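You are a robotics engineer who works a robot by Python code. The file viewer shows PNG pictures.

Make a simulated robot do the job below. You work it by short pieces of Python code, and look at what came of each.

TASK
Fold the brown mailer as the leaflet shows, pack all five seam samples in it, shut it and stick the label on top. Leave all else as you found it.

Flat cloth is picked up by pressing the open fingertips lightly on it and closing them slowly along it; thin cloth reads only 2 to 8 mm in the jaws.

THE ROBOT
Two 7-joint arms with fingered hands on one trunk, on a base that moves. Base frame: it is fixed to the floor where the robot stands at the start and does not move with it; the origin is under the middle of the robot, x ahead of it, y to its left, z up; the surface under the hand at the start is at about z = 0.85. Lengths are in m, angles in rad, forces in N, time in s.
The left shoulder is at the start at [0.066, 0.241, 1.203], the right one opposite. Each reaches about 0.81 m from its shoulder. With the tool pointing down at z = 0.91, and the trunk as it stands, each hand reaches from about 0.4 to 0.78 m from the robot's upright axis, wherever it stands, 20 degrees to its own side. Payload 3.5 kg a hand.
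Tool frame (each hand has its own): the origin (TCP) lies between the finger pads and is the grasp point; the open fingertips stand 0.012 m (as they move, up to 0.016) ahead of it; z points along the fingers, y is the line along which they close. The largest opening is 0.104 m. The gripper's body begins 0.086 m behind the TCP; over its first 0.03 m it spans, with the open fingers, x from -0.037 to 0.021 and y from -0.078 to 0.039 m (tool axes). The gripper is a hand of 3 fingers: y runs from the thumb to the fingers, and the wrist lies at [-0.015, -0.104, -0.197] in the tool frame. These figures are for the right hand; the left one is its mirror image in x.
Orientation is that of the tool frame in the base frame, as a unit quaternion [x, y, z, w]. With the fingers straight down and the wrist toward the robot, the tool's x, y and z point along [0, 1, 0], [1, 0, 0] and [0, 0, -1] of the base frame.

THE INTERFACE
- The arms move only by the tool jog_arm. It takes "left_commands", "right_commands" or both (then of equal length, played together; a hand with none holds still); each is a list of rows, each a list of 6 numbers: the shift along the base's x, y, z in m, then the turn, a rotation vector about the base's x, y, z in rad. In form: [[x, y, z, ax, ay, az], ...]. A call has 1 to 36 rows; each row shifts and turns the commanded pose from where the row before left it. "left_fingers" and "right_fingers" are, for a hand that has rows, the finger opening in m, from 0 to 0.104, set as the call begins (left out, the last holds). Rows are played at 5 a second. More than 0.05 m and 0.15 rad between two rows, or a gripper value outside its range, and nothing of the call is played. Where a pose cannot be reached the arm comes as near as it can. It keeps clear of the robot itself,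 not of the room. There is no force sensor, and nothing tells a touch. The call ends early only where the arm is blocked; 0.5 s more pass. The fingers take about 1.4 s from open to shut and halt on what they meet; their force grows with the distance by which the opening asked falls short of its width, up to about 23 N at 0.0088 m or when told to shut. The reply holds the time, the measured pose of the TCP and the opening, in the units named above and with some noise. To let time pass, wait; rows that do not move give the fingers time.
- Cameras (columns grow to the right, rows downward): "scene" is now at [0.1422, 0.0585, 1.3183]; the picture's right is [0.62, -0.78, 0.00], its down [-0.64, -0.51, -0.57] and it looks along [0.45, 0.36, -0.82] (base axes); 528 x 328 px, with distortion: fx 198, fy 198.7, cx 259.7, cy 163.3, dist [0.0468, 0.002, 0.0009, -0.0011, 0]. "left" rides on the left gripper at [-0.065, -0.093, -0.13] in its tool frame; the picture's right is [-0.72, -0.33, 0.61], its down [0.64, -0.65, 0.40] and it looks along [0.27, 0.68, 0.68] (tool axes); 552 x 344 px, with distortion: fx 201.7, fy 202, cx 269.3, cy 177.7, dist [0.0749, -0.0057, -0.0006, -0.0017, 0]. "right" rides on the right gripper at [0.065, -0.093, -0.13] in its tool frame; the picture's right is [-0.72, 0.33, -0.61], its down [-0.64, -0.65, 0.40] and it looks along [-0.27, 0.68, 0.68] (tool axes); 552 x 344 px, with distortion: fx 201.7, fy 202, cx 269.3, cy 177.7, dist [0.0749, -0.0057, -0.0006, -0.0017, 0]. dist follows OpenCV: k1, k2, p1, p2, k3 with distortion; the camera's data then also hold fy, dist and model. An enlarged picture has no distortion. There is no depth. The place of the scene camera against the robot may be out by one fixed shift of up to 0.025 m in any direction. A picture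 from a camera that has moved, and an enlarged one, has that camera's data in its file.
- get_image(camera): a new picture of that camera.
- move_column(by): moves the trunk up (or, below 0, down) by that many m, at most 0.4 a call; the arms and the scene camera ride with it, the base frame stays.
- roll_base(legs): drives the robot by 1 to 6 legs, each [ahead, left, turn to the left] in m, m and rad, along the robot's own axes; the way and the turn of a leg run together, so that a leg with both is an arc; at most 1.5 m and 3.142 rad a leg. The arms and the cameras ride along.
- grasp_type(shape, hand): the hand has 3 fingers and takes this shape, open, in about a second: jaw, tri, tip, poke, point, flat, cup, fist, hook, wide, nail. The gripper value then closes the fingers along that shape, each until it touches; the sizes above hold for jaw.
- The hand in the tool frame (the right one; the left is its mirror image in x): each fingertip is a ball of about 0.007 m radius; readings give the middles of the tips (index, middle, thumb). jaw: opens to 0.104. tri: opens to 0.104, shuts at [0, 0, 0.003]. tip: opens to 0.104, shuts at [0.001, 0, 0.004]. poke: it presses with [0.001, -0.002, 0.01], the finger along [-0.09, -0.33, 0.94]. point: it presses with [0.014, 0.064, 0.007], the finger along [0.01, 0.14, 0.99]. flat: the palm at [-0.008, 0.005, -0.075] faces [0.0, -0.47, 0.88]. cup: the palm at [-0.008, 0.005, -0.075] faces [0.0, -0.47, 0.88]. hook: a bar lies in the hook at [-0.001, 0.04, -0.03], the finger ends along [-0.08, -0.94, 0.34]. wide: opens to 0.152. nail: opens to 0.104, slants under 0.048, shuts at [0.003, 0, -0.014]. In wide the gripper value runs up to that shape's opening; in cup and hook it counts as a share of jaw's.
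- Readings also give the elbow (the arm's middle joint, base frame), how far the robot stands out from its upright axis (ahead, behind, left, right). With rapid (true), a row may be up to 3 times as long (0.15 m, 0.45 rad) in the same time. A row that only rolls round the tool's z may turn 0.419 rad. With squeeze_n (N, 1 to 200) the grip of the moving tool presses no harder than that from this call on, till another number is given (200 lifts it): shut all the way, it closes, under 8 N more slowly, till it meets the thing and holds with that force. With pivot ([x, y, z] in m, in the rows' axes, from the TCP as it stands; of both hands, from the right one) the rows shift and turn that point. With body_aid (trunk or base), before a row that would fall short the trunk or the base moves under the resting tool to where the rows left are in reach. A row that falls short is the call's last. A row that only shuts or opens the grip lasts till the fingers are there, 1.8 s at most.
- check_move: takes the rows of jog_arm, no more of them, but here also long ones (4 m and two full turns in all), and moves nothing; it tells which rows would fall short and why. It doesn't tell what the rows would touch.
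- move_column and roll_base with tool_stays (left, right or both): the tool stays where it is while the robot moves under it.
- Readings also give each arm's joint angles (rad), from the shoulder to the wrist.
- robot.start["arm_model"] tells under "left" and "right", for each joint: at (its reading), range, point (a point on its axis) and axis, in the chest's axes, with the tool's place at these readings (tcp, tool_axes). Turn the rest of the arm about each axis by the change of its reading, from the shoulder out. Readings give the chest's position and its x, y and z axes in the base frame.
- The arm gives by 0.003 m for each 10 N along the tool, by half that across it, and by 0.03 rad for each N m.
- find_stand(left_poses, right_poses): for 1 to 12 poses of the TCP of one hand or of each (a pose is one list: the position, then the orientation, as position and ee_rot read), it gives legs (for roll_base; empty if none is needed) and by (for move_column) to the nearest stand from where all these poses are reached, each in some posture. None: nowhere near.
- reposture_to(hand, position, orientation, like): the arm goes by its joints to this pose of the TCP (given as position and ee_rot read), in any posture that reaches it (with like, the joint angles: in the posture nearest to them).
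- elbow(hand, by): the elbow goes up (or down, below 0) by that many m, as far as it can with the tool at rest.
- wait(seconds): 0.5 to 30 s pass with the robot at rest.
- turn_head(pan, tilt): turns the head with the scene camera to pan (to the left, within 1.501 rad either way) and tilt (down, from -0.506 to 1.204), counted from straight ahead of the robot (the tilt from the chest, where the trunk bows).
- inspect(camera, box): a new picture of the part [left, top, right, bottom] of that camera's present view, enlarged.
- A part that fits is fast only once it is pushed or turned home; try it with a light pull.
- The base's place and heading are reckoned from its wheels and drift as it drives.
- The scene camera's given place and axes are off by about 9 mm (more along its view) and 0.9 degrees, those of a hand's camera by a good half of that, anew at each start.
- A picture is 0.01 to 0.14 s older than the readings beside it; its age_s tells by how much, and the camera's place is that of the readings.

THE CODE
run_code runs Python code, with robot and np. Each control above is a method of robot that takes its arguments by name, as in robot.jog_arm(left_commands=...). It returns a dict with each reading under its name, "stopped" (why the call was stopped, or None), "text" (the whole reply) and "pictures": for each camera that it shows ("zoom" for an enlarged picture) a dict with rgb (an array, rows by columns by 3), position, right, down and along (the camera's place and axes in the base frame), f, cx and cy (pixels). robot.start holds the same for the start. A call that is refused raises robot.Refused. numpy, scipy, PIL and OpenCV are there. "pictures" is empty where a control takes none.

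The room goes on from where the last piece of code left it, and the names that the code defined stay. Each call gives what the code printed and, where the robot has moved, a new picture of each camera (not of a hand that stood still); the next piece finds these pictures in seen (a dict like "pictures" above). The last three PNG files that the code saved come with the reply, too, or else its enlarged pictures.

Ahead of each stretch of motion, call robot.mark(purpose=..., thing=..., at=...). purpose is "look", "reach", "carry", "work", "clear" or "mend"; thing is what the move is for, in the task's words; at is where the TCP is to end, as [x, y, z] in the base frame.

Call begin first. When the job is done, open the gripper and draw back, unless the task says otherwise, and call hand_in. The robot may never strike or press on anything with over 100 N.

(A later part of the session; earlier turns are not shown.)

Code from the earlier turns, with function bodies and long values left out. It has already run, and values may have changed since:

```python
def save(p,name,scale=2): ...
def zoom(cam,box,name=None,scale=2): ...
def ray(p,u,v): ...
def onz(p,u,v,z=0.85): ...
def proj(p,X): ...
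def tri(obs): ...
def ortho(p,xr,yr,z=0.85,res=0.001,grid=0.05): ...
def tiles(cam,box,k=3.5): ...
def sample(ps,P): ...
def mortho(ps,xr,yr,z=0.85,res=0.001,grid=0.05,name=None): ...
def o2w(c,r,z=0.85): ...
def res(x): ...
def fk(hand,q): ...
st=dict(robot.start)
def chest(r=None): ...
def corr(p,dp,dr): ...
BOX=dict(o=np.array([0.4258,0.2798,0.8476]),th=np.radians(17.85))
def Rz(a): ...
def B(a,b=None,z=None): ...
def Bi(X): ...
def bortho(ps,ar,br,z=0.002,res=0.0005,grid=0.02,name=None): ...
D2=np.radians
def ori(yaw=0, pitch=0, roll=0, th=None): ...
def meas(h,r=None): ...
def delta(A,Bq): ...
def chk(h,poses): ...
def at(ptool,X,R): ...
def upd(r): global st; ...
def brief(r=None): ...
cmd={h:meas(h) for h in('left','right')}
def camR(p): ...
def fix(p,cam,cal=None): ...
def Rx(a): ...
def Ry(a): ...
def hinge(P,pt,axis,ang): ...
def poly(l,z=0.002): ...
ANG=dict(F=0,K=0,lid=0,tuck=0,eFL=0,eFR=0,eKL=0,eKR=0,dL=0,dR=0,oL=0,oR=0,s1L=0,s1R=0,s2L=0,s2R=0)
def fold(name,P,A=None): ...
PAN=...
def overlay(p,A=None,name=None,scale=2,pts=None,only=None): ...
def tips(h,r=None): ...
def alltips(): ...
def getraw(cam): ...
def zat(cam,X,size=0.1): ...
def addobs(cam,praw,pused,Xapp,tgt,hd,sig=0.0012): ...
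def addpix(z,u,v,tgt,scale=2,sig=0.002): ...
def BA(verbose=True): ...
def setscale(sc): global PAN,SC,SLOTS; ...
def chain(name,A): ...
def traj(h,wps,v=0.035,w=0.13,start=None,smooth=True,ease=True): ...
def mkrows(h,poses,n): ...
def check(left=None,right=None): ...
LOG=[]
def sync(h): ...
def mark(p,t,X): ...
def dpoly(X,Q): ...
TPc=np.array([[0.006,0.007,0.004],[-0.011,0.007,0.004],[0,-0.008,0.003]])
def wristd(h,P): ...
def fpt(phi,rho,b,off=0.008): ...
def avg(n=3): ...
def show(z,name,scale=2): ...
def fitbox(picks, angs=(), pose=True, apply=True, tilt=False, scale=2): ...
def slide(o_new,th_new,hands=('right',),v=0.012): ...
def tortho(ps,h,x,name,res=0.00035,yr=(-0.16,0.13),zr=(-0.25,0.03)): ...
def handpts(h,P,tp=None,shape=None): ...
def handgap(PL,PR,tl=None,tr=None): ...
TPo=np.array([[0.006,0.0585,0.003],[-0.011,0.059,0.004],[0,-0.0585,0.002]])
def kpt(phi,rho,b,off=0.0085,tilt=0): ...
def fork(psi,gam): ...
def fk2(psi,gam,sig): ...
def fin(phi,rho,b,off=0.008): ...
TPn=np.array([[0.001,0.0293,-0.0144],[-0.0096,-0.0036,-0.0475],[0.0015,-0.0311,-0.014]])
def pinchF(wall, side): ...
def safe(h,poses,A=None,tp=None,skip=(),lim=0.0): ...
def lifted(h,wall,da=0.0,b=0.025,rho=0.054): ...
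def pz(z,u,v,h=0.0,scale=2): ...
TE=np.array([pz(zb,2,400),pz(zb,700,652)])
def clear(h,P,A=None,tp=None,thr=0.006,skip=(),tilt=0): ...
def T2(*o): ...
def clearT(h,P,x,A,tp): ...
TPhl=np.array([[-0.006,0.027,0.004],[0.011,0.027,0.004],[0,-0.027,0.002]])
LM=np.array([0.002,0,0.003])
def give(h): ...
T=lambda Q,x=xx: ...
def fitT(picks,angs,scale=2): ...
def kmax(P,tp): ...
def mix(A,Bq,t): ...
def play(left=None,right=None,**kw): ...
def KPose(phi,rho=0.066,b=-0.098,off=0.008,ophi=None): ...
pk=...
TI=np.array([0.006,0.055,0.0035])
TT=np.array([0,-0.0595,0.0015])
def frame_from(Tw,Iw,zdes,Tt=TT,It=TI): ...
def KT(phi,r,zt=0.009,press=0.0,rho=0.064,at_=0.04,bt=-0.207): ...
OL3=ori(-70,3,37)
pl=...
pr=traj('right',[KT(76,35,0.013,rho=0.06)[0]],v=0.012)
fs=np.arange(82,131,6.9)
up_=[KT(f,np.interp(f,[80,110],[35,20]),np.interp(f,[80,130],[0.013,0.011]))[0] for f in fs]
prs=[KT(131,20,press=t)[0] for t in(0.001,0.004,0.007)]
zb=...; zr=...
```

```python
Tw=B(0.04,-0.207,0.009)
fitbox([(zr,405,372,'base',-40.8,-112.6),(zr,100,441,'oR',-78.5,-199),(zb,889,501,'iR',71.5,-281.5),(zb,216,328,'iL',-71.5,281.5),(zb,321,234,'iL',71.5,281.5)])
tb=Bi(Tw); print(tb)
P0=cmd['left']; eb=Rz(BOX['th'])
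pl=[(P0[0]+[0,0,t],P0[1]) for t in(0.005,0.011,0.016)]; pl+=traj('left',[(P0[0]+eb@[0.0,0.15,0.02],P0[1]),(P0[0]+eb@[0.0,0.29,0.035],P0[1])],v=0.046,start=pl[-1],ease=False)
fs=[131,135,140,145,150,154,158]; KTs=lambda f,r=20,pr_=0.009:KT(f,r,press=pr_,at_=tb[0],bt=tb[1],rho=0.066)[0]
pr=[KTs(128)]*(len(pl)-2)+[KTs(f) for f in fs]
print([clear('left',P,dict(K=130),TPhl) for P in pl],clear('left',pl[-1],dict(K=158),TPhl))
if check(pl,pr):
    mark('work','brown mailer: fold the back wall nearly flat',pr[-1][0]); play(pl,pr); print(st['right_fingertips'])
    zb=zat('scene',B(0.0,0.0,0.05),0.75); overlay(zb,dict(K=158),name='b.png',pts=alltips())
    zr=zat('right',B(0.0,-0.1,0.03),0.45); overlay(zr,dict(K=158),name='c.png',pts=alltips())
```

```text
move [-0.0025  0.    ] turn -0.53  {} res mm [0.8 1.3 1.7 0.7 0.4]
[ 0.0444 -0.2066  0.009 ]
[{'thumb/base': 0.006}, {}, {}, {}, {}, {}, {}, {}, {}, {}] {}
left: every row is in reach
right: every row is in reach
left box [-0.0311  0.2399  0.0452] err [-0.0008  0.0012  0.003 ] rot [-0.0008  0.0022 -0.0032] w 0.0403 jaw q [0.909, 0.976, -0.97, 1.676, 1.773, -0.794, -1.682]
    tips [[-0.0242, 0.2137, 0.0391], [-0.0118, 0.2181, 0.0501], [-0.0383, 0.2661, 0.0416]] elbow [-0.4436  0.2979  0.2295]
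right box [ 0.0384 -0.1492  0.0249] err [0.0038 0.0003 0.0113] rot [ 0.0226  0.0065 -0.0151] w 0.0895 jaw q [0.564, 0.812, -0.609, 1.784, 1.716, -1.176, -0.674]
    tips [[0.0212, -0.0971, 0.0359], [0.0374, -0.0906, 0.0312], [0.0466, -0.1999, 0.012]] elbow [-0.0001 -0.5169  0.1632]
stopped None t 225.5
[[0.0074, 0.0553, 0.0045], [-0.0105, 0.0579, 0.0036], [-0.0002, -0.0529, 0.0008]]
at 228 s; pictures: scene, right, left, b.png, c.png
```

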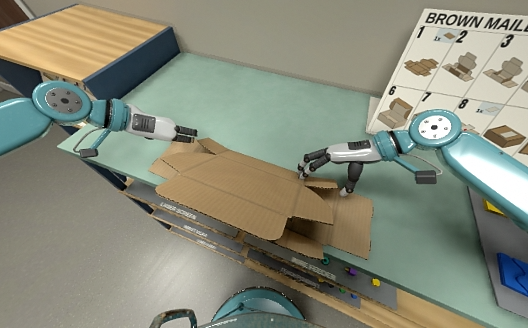

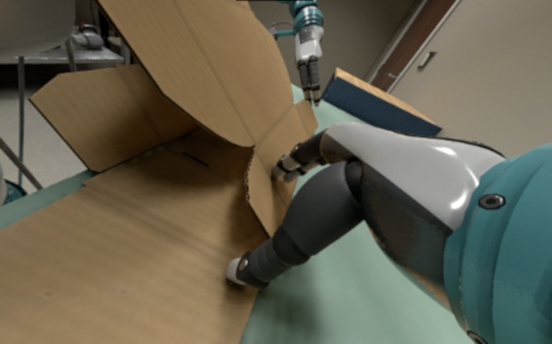

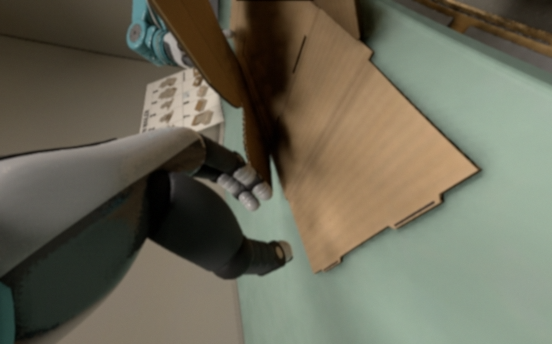

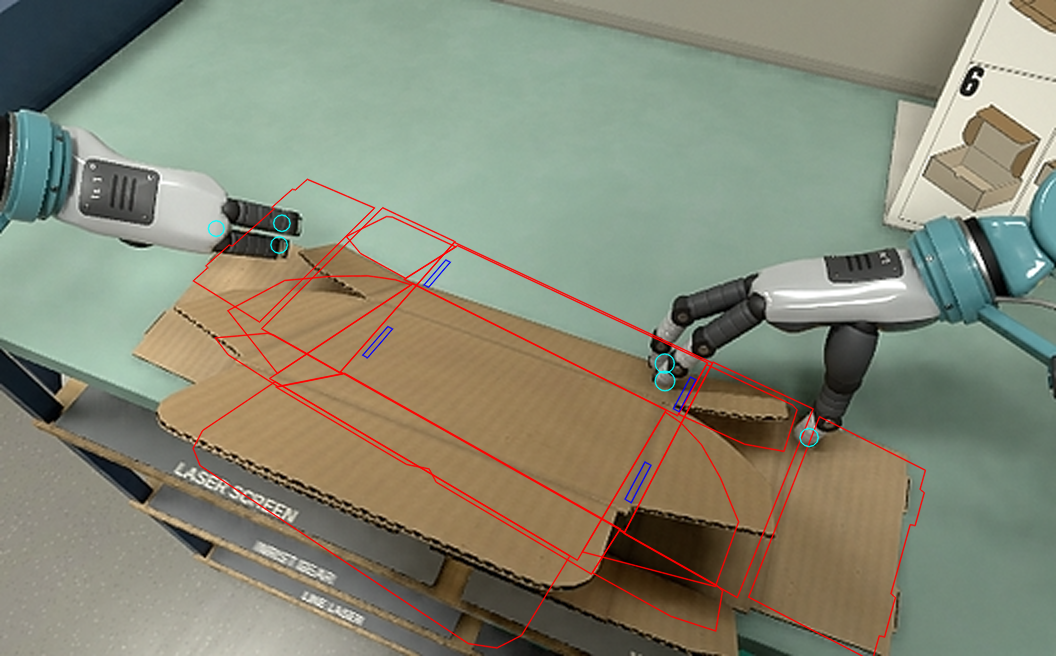

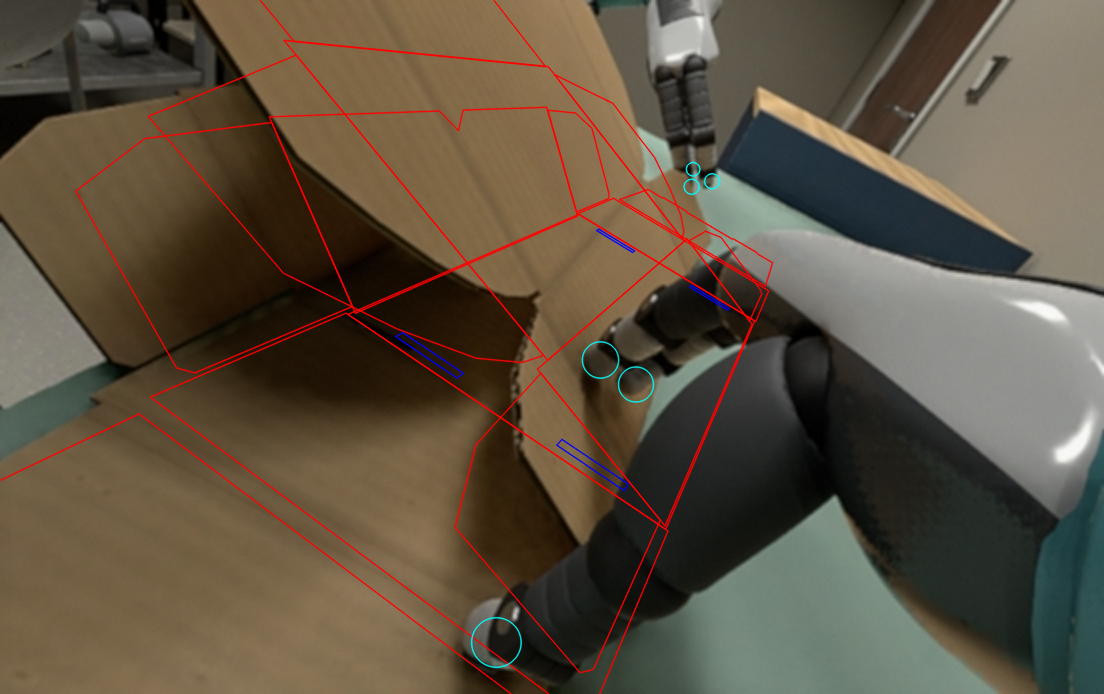

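```python
import inspect as _ins
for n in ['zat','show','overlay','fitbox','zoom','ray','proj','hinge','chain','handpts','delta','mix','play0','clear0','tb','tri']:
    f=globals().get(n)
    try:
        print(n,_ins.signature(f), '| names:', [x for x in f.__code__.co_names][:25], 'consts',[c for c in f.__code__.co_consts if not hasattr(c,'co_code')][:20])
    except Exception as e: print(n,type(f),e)
print(PAN)
z1=zat('scene',B(0.06,0.0,0.03),330); show(z1,'a.png')
z2=zat('left',B(0.03,0.1,0.03),340); show(z2,'b.png')
z3=zat('right',B(0.03,-0.1,0.03),340); show(z3,'c.png')
```

```text
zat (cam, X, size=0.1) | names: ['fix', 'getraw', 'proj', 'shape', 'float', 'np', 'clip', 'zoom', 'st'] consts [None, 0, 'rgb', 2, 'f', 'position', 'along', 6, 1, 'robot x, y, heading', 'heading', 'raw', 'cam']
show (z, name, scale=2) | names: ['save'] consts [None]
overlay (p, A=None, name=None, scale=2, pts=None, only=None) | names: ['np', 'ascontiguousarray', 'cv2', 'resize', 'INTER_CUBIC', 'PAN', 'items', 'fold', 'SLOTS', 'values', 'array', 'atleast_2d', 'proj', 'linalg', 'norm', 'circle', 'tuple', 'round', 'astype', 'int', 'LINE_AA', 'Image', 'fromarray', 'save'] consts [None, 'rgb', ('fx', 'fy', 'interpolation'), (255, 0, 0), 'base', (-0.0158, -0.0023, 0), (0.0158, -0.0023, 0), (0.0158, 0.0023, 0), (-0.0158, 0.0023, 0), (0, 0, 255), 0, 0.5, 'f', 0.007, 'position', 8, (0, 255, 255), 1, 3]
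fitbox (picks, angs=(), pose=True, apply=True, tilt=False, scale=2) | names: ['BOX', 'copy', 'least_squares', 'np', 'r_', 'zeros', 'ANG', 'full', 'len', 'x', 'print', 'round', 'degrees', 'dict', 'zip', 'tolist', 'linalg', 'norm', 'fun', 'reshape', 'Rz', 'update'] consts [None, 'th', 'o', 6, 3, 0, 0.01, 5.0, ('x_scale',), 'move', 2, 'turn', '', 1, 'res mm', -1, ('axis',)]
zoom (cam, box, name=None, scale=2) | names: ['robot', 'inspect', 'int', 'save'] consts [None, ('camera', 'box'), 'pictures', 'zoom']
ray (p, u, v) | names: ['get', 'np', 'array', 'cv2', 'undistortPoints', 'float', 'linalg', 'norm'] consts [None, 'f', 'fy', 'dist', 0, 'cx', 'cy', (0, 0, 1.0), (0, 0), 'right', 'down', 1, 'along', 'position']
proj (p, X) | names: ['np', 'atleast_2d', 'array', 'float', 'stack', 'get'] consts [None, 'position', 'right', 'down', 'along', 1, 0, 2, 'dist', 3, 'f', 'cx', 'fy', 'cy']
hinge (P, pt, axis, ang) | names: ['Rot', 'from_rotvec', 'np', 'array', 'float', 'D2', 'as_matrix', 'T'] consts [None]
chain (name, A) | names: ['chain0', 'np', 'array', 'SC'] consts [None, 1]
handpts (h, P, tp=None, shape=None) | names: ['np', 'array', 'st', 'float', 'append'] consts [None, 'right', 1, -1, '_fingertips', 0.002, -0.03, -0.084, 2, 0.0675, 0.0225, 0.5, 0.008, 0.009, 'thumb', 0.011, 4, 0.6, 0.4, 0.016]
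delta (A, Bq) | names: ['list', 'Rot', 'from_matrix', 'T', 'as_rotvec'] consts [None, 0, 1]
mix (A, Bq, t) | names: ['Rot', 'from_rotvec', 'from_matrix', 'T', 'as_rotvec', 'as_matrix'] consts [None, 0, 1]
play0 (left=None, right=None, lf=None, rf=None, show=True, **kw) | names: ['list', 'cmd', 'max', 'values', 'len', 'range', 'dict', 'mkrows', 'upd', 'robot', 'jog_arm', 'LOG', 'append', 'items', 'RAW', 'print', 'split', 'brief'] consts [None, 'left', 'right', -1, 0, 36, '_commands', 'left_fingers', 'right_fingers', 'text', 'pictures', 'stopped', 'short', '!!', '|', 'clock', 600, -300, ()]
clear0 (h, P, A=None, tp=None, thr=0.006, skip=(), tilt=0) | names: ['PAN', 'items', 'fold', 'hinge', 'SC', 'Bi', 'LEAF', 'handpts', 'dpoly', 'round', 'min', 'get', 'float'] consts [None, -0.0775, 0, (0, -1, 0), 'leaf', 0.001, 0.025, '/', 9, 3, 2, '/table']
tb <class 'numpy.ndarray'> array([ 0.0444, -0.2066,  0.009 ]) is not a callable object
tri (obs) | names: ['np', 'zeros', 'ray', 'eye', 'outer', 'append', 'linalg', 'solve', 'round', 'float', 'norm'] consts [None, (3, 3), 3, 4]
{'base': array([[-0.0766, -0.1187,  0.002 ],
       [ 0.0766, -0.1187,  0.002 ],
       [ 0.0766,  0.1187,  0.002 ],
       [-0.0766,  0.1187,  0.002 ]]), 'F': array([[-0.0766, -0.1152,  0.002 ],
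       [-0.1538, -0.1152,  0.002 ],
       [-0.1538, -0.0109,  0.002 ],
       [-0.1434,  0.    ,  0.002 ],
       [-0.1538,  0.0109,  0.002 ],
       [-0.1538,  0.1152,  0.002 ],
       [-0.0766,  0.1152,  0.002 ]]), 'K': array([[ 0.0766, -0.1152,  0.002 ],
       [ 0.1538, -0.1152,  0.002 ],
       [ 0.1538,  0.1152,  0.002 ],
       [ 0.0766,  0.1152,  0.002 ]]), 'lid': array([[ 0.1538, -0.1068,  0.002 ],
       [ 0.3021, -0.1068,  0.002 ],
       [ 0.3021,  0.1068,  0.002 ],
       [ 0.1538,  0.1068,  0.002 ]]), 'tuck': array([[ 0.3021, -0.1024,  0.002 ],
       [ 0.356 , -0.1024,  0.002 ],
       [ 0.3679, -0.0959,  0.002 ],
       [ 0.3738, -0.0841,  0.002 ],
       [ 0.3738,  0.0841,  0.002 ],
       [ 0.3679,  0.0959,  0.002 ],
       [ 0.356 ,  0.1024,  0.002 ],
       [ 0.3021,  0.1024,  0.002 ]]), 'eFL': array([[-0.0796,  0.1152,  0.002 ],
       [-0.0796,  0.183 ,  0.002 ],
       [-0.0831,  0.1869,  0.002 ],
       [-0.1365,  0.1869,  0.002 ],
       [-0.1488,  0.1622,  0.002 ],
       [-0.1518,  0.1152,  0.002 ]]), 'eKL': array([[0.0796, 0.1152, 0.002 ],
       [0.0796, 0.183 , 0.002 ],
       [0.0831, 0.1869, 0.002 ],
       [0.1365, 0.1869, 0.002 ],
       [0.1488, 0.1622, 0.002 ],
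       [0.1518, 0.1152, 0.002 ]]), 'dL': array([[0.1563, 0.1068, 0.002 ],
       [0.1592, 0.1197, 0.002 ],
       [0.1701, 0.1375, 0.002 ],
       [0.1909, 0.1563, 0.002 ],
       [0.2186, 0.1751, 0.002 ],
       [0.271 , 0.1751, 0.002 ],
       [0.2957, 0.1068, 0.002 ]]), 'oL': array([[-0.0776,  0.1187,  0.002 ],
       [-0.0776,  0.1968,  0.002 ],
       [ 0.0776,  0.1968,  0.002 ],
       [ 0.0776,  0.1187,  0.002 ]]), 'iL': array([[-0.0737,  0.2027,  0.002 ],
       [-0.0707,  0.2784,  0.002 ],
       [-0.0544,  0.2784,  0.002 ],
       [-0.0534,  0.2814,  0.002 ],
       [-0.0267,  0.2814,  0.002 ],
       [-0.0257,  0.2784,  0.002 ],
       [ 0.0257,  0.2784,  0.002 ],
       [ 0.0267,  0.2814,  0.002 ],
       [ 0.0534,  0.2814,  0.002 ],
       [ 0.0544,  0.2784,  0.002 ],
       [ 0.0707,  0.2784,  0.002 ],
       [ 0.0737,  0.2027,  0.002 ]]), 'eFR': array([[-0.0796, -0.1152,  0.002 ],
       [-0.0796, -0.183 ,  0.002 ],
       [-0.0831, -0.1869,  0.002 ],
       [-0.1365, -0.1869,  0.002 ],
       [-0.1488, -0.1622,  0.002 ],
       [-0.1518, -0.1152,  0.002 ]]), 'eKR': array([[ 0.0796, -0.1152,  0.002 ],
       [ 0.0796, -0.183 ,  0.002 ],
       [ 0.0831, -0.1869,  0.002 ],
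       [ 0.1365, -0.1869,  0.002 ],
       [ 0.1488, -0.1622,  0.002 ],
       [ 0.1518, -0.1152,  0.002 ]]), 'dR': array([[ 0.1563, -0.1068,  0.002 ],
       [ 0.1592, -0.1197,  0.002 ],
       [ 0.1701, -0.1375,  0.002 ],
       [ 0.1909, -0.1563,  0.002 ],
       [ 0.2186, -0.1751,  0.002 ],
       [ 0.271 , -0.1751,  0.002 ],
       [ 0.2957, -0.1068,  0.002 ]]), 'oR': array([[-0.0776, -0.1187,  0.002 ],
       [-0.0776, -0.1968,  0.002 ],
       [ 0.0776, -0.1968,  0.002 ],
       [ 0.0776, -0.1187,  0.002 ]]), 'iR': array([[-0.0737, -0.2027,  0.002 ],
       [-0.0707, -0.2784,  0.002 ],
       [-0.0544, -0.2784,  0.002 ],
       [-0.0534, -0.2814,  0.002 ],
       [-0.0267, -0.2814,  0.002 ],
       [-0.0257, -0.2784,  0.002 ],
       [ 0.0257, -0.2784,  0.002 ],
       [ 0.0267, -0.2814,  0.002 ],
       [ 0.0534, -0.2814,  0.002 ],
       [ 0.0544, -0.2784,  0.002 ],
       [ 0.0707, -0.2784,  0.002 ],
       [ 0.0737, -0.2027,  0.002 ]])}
at 234 s; pictures: a.png, b.png, c.png
```

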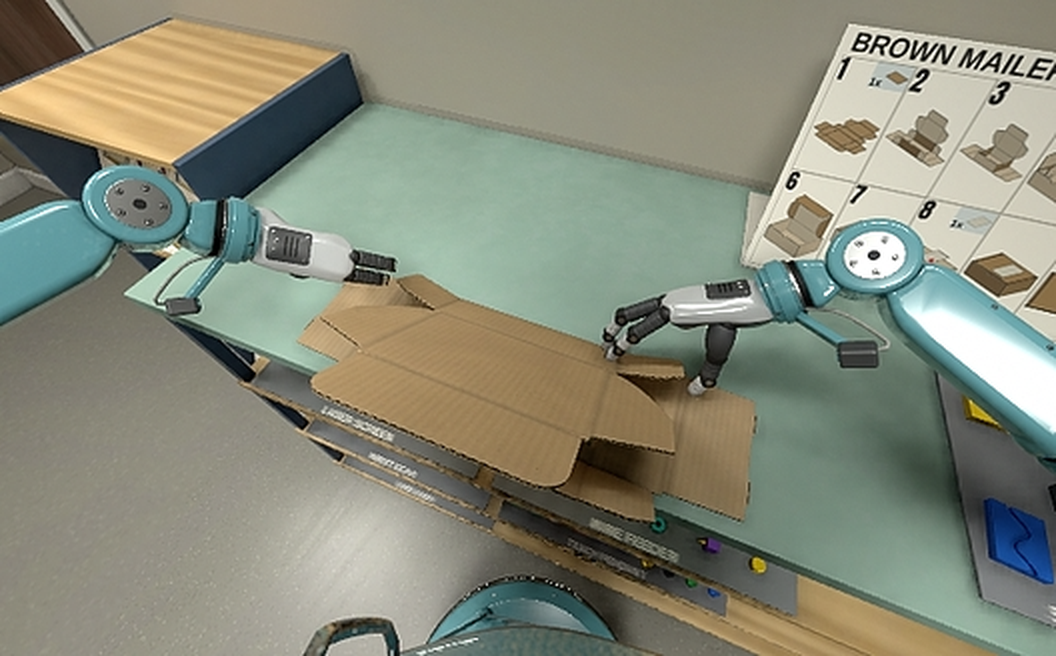

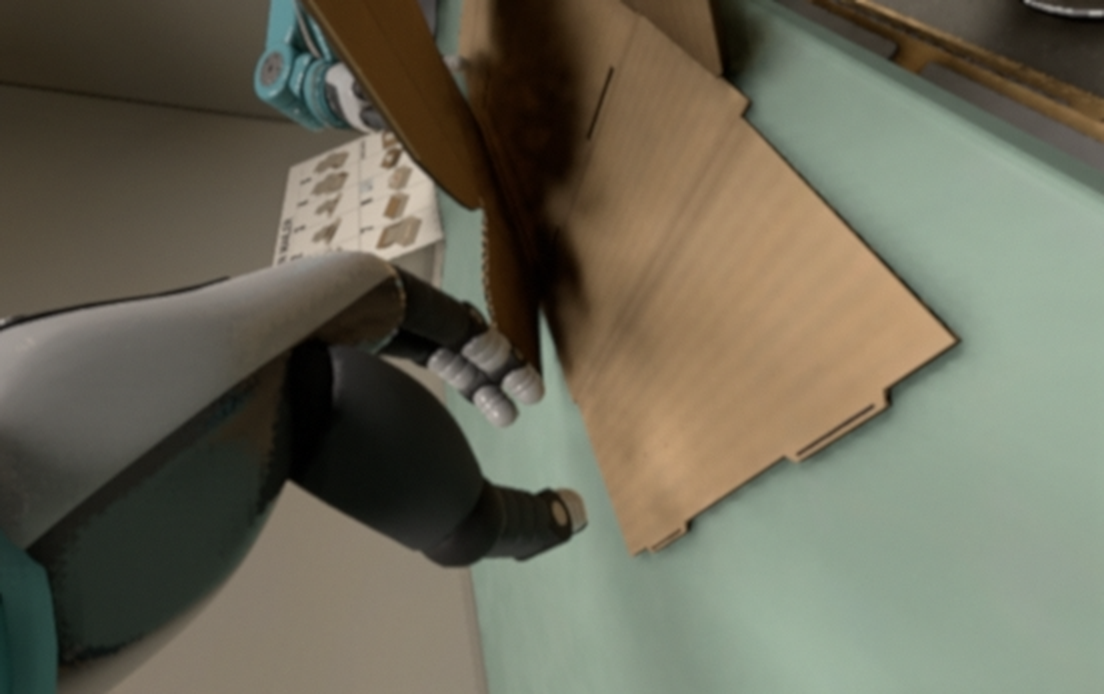

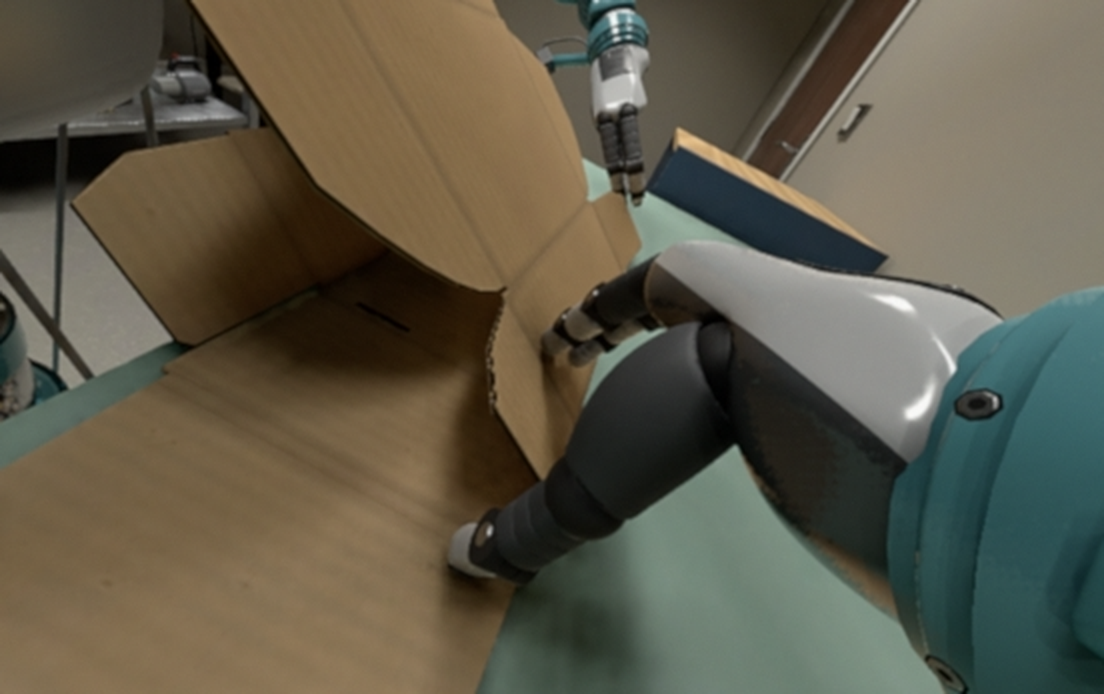

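```python
pk=[(z2,958,342,'iL',-71.5,281.5),(z2,634,554,'iL',71.5,281.5),(z2,748,100,'oL',-78.5,199),(z3,165,370,'oR',-78.5,-199),(z1,745,517,'iR',-71.5,-281.5),(z1,755,401,'iR',71.5,-281.5)]
fitbox(pk)
ANG['K']=140
pk2=[(z3,503,291,'K',155.5,-108),(z1,676,452,'dR',274,-177),(z3,322,188,'dR',221,-177),(z3,72,203,'eFR',-138,-189)]
fitbox(pk2,angs=('K','lid','F'),pose=False)
print(BOX,ANG)
overlay(z1,name='a.png');overlay(z2,name='b.png');overlay(z3,name='c.png')
brief()
print(Bi(tips('right')).round(4),Bi(tips('left')).round(4))
```

```text
move [-0.0349 -0.0006] turn 8.87  {} res mm [1.2 2.  1.2 2.1 2.7 1. ]
move [143.9104  -1.7894] turn None  {'K': 143.9, 'lid': -1.8, 'F': 48.3} res mm [5.4 1.  4.  1.8]
{'o': array([0.3708, 0.2831, 0.8514]), 'th': np.float64(-0.043391024902052516)} {'F': 48.318489376662406, 'K': 143.91042734342778, 'lid': -1.789419302536286, 'tuck': 0, 'eFL': 0, 'eFR': 0, 'eKL': 0, 'eKR': 0, 'dL': 0, 'dR': 0, 'oL': 0, 'oR': 0, 's1L': 0, 's1R': 0, 's2L': 0, 's2R': 0}
left box [0.0409 0.2371 0.0452] err [-0.0006  0.0014  0.003 ] rot [-0.0005  0.0023 -0.0032] w 0.0403 jaw q [0.909, 0.976, -0.97, 1.676, 1.773, -0.794, -1.682]
    tips [[0.0436, 0.2101, 0.0391], [0.0566, 0.2126, 0.0501], [0.0378, 0.264, 0.0416]] elbow [-0.3578  0.358   0.2295]
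right box [ 0.0495 -0.1581  0.0249] err [ 0.0038 -0.0003  0.0113] rot [ 0.0233  0.003  -0.0151] w 0.0895 jaw q [0.564, 0.812, -0.609, 1.784, 1.716, -1.176, -0.674]
    tips [[0.0406, -0.104, 0.0359], [0.0576, -0.1001, 0.0312], [0.0498, -0.2094, 0.012]] elbow [-0.0452 -0.5155  0.1632]
stopped None t 225.5
[[ 0.0406 -0.104   0.0359]
 [ 0.0576 -0.1001  0.0312]
 [ 0.0498 -0.2094  0.012 ]] [[0.0436 0.2101 0.0391]
 [0.0566 0.2126 0.0501]
 [0.0378 0.264  0.0416]]
at 234 s; pictures: a.png, b.png, c.png
```

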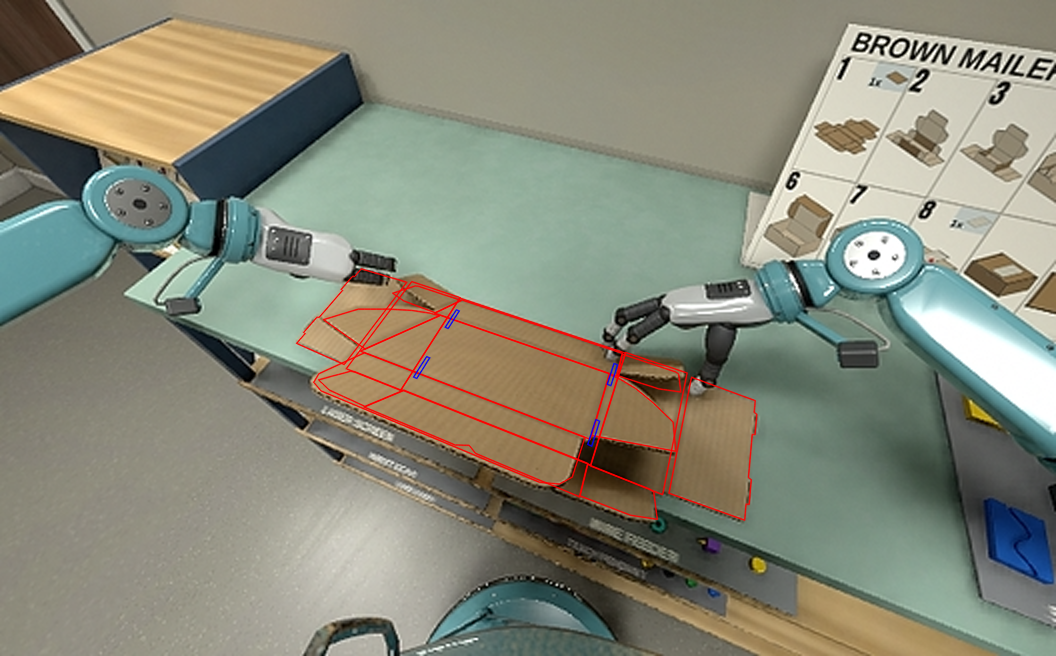

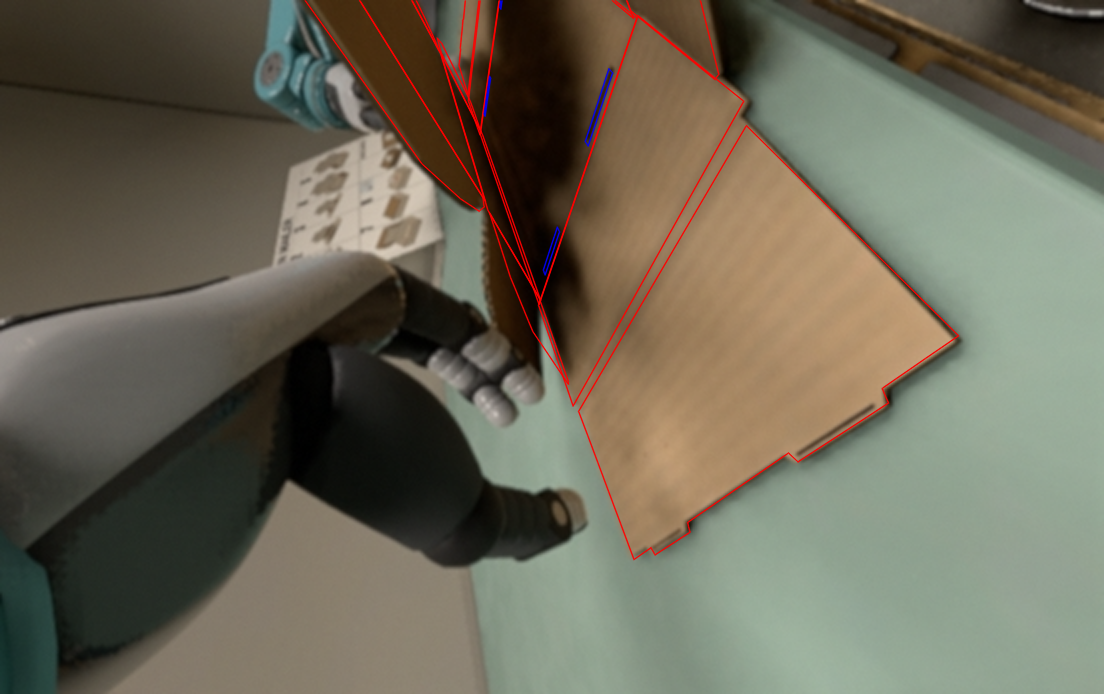

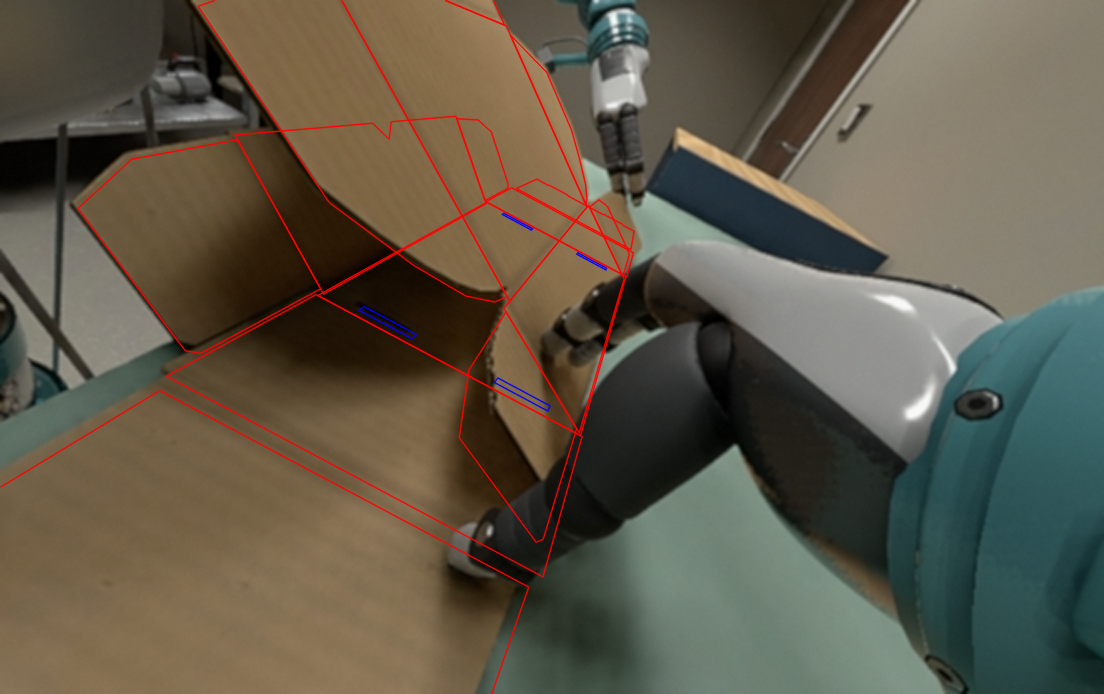

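```python
def bp(P):
    Rb=Rz(BOX['th']).T@P[1]
    return Bi(P[0]).round(4).tolist(), Rb[:,1].round(2).tolist(), Rb[:,2].round(2).tolist()
def tp_(P,t): return Bi(P[0]+P[1]@np.array(t)).round(4)
print('cmd',bp(cmd['right']),tp_(cmd['right'],TT),tp_(cmd['right'],TI))
tb_old=tb.copy()
tb=np.array([0.0467,-0.2125,0.009])
for f in [152,144,130,110,90,78,70]:
    r=KTs(f); P=r if not isinstance(r[0],tuple) else r[0]
    A=dict(ANG,K=max(f,86),lid=0)
    print(f,bp(P),tp_(P,TT),tp_(P,TI),clear('right',P,A),round(wristd('right',P),3))
print(TPo,TPhl,TPc,TPn)
```

```text
cmd ([0.0457, -0.1578, 0.0136], [-0.02, 0.98, 0.21], [-0.35, 0.18, -0.92]) [ 0.0466 -0.2158  0.    ] [ 0.0376 -0.1039  0.0237]
152 ([0.0376, -0.1561, 0.0166], [-0.16, 0.95, 0.26], [-0.39, 0.18, -0.9]) [ 0.0467 -0.2125  0.    ] [ 0.0219 -0.1045  0.0296] {'thumb/iR': 0.001, 'finger/K': 0.004, 'finger/eKR': 0.005, 'thumb/table': 0.004} 0.425
144 ([0.0407, -0.1569, 0.0203], [-0.11, 0.94, 0.32], [-0.4, 0.25, -0.88]) [ 0.0467 -0.2125  0.    ] [ 0.0277 -0.1056  0.0369] {'thumb/iR': 0.001, 'finger/K': 0.004, 'finger/eKR': 0.004, 'thumb/table': 0.004} 0.426
130 ([0.0471, -0.1588, 0.0256], [-0.0, 0.91, 0.41], [-0.39, 0.38, -0.84]) [ 0.0467 -0.2125  0.    ] [ 0.04   -0.1083  0.0474] {'thumb/iR': 0.001, 'finger/K': 0.003, 'finger/eKR': 0.003, 'thumb/table': 0.004} 0.424
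110 ([0.0579, -0.1625, 0.0303], [0.18, 0.85, 0.49], [-0.32, 0.52, -0.79]) [ 0.0467 -0.2125  0.    ] [ 0.0611 -0.1138  0.0566] {'thumb/iR': 0.001, 'finger/K': 0.005, 'finger/eKR': 0.001, 'thumb/table': 0.004} 0.41
90 ([0.0694, -0.1671, 0.031], [0.38, 0.78, 0.5], [-0.18, 0.59, -0.79]) [ 0.0467 -0.2125  0.    ] [ 0.0841 -0.1209  0.058 ] {'thumb/iR': 0.001, 'finger/eKR': -0.002, 'thumb/table': 0.004} 0.381
78 ([0.0761, -0.17, 0.0295], [0.49, 0.73, 0.48], [-0.08, 0.58, -0.81]) [ 0.0467 -0.2125  0.    ] [ 0.0977 -0.1258  0.055 ] {'thumb/iR': 0.001, 'finger/eKR': 0.004, 'thumb/table': 0.004} 0.358
70 ([0.0803, -0.172, 0.0278], [0.56, 0.69, 0.45], [-0.03, 0.56, -0.83]) [ 0.0467 -0.2125  0.    ] [ 0.1063 -0.1291  0.0515] {'thumb/iR': 0.001, 'thumb/table': 0.004} 0.342
[[ 0.006   0.0585  0.003 ]
 [-0.011   0.059   0.004 ]
 [ 0.     -0.0585  0.002 ]] [[-0.006  0.027  0.004]
 [ 0.011  0.027  0.004]
 [ 0.    -0.027  0.002]] [[ 0.006  0.007  0.004]
 [-0.011  0.007  0.004]
 [ 0.    -0.008  0.003]] [[ 0.001   0.0293 -0.0144]
 [-0.0096 -0.0036 -0.0475]
 [ 0.0015 -0.0311 -0.014 ]]
at 234 s; pictures: none, as the robot has not moved
```

```python
RL=cmd['left'][1]
PLh=at(LM,B(0.032,0.249,0.002),RL)
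print(clear('left',PLh,ANG,tp=np.array([[-0.006,0.017,0.004],[0.011,0.017,0.004],[0,-0.017,0.002]])))
tl=traj('left',[at(LM,B(0.034,0.249,0.018),RL),PLh],v=0.014)
mark('reach','left side flap of the mailer, to hold the blank',PLh[0])
play(left=tl,lf=0.02,show=False)
print(give('left'))
getP=lambda r: r if not isinstance(r[0],tuple) else r[0]
tr=traj('right',[getP(KTs(154))],v=0.008,w=0.05)
mark('work','back wall of the mailer',tr[-1][0])
play(right=tr,show=False)
brief()
z3=zat('right',B(0.03,-0.1,0.03),340)
overlay(z3,A=dict(ANG,K=151,lid=0),name='c.png')
```

```text
{'thumb/iL': -0.003, 'finger/iL': -0.004, 'thumb/table': -0.0, 'finger/table': -0.001}
[-0.     -0.0013  0.0106]
left box [0.0295 0.2504 0.0161] err [0.0008 0.0019 0.0129] rot [-0.0146 -0.0137  0.0002] w 0.0189 jaw q [0.815, 0.979, -0.934, 1.618, 1.845, -0.764, -1.834]
    tips [[0.0301, 0.2336, 0.0104], [0.044, 0.2361, 0.02], [0.028, 0.2685, 0.0118]] elbow [-0.3698  0.3528  0.2212]
right box [ 0.0428 -0.1563  0.0254] err [ 0.0059 -0.0004  0.0098] rot [ 0.007  -0.0013 -0.0342] w 0.0907 jaw q [0.614, 0.766, -0.634, 1.714, 1.768, -1.286, -0.794]
    tips [[0.0302, -0.1077, 0.0347], [0.0429, -0.0978, 0.0329], [0.0467, -0.2088, 0.0115]] elbow [-0.0372 -0.4975  0.1608]
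stopped None t 237.5
at 239 s; pictures: scene, right, left, c.png
```

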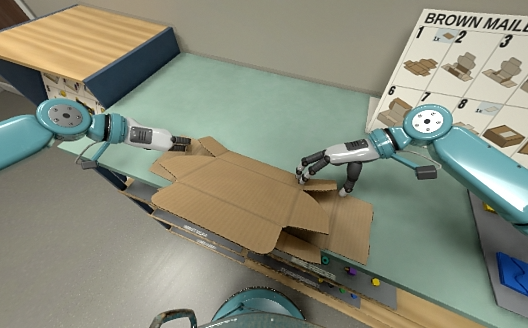

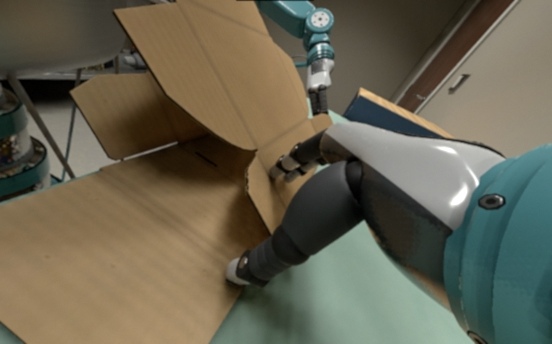

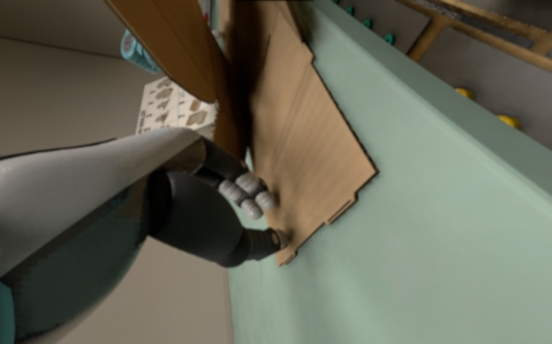

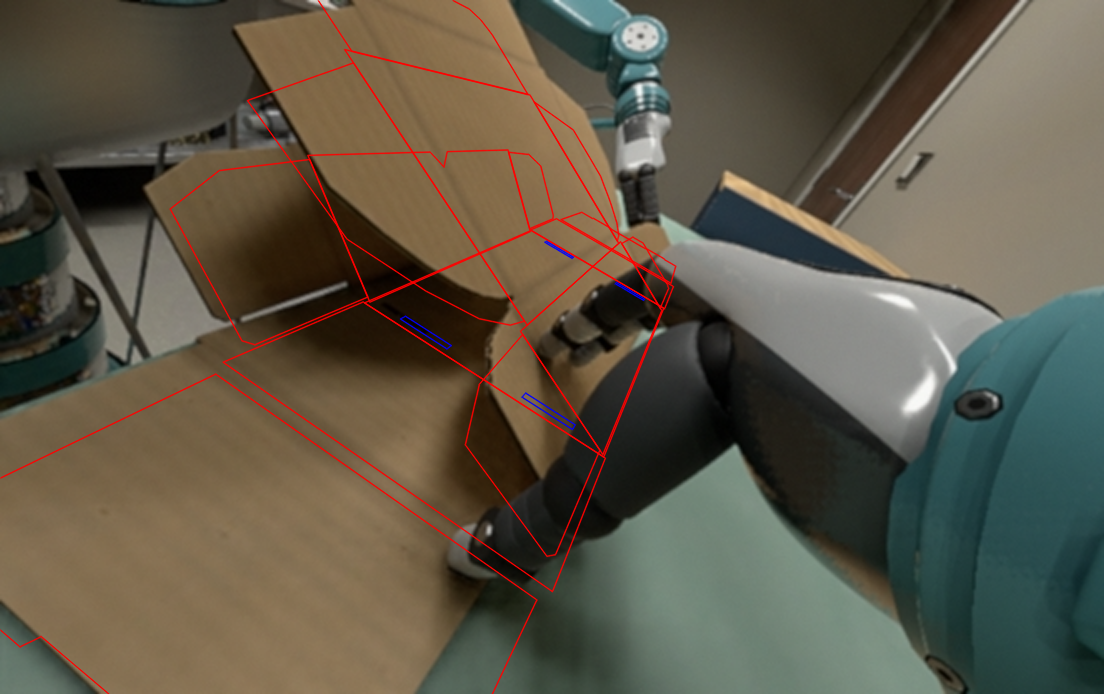

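```python
z1=zat('scene',B(0.0,0.0,0.03),0.7); show(z1,'a.png')
z2=zat('left',B(0.0,0.2,0.0),0.35); show(z2,'b.png')
show(z3,'c.png')
for l in LOG[-2:]:
    print(str(l)[:300])
```

```text
clock: 235.6
left_position: [0.4101, 0.5288, 0.8652]
left_ee_rot: [0.944, 0.069, 0.323, 0.007]
left_width: 0.0179
left_shape: jaw
left_fingertips: [[-0.0053, 0.0146, 0.0032], [0.0112, 0.0168, 0.0049], [-0.0007, -0.0173, 0.0027]]
left_joint angles: [0.815, 0.976, -0.935, 1.618, 1.843, -0.764, -1.833]
clock: 237.5
left_position: [0.4111, 0.532, 0.8675]
left_ee_rot: [0.944, 0.07, 0.324, 0.007]
left_width: 0.0189
left_shape: jaw
left_fingertips: [[-0.0058, 0.0163, 0.0039], [0.0112, 0.0168, 0.0049], [-0.0007, -0.0183, 0.0035]]
left_joint angles: [0.815, 0.979, -0.934, 1.618, 1.845, -0.764, -1.834]
l
at 243 s; pictures: a.png, b.png, c.png
```

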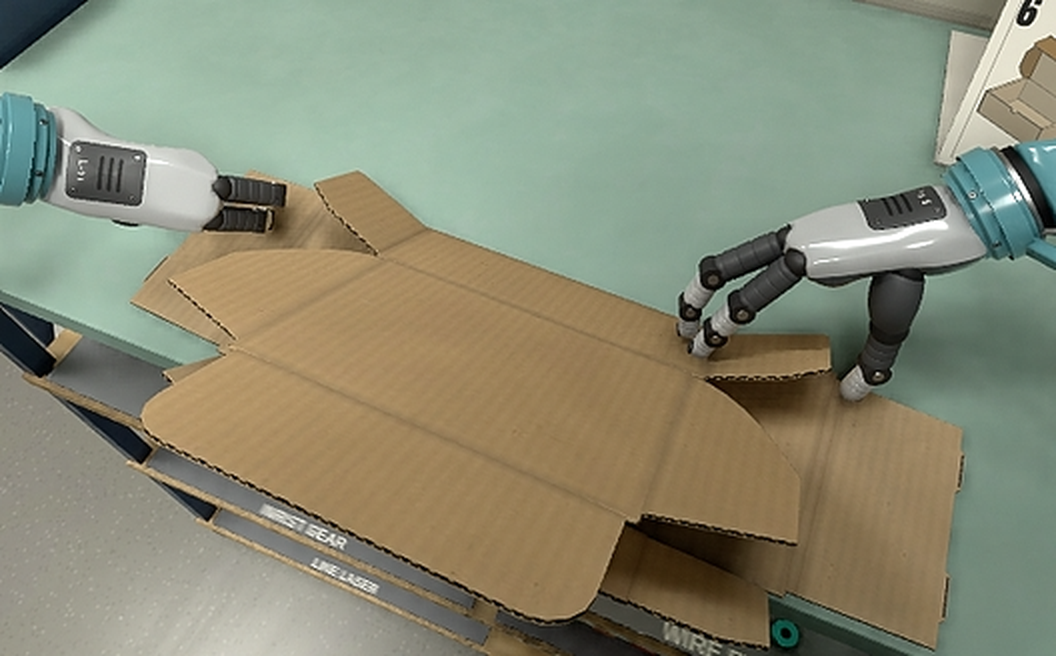

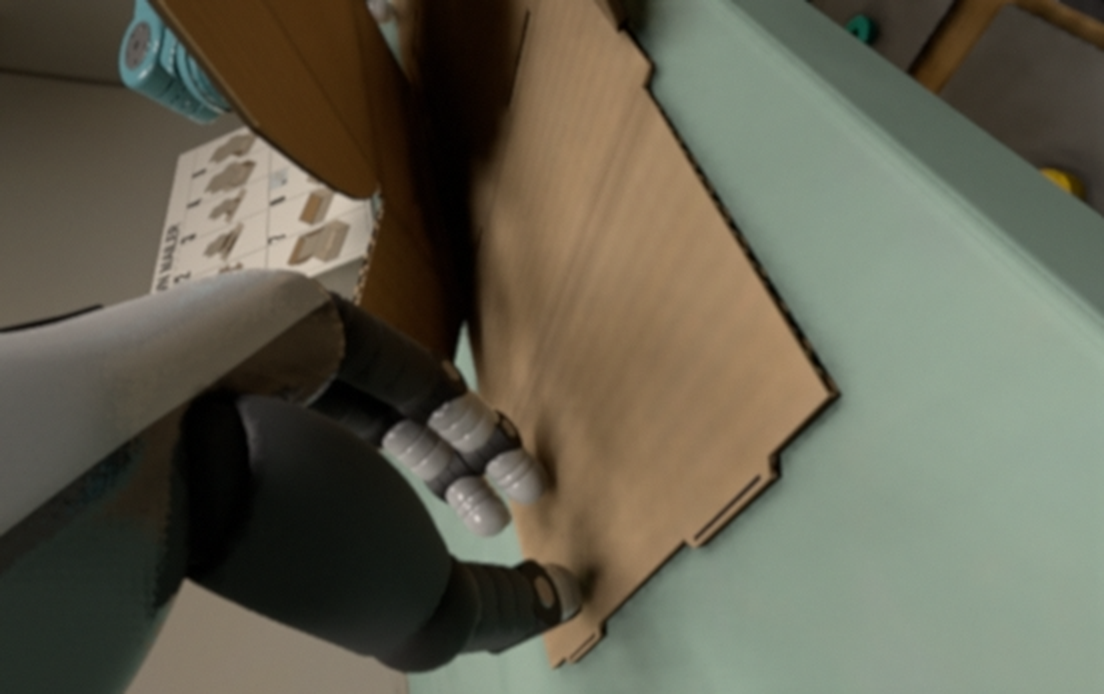

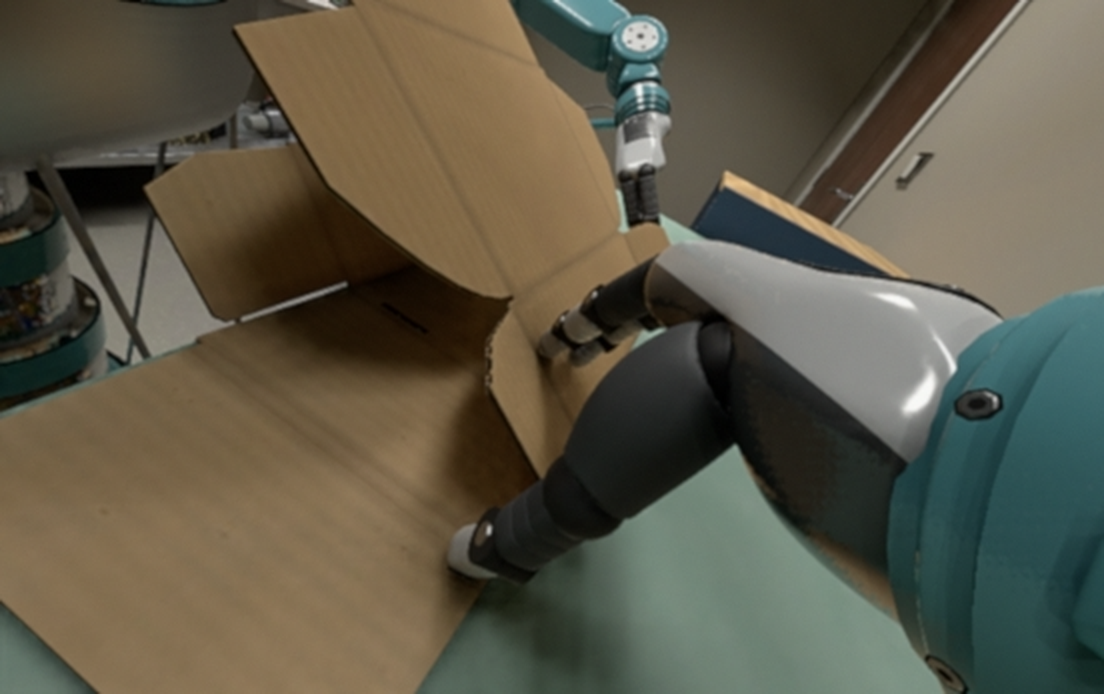

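```python
pk=[(z2,841,395,'iL',-71.5,281.5),(z2,555,667,'iL',71.5,281.5),(z2,653,68,'oL',-78.5,199),(z3,196,340,'oR',-78.5,-199),(z1,936,648,'iR',-71.5,-281.5),(z1,962,428,'iR',71.5,-281.5),(z1,133,301,'iL',-71.5,281.5)]
fitbox(pk)
pk2=[(z3,511,298,'K',155.5,-108),(z1,797,544,'dR',274,-177),(z3,328,189,'dR',221,-177),(z3,236,28,'dR',274,-177),(z1,169,281,'dL',274,177),(z3,145,187,'eFR',-138,-189),(z1,316,182,'eKL',138,189),(z1,830,371,'eKR',138,-189),(z1,359,172,'eKL',84,189),(z1,829,337,'eKR',84,-189)]
fitbox(pk2,angs=('K','lid','F','eKL','eKR'),pose=False)
print(BOX)
overlay(z1,name='a.png');overlay(z2,name='b.png');overlay(z3,name='c.png')
brief()
```

```text
move [-0.0067 -0.0009] turn -1.73  {} res mm [2.1 1.9 1.6 2.6 1.3 0.9 2.3]
move [146.237   -0.4273] turn None  {'K': 146.2, 'lid': -0.4, 'F': 46.9, 'eKL': -23.6, 'eKR': -22.9} res mm [7.  1.7 4.9 4.6 2.  2.5 0.8 0.9 2.1 0.9]
{'o': array([0.364 , 0.2825, 0.8514]), 'th': np.float64(-0.0735336892775807)}
left box [0.0286 0.2523 0.0161] err [0.0008 0.002  0.0129] rot [-0.0142 -0.0142  0.0002] w 0.0189 jaw q [0.815, 0.979, -0.934, 1.618, 1.845, -0.764, -1.834]
    tips [[0.0298, 0.2355, 0.0104], [0.0436, 0.2384, 0.02], [0.0265, 0.2703, 0.0118]] elbow [-0.3736  0.3426  0.2212]
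right box [ 0.0542 -0.1539  0.0254] err [ 0.0059 -0.0002  0.0098] rot [ 0.0071 -0.001  -0.0342] w 0.0907 jaw q [0.614, 0.766, -0.634, 1.714, 1.768, -1.286, -0.794]
    tips [[0.0401, -0.1056, 0.0347], [0.0525, -0.0954, 0.0329], [0.0597, -0.2062, 0.0115]] elbow [-0.0155 -0.4973  0.1608]
stopped None t 237.5
at 243 s; pictures: a.png, b.png, c.png
```

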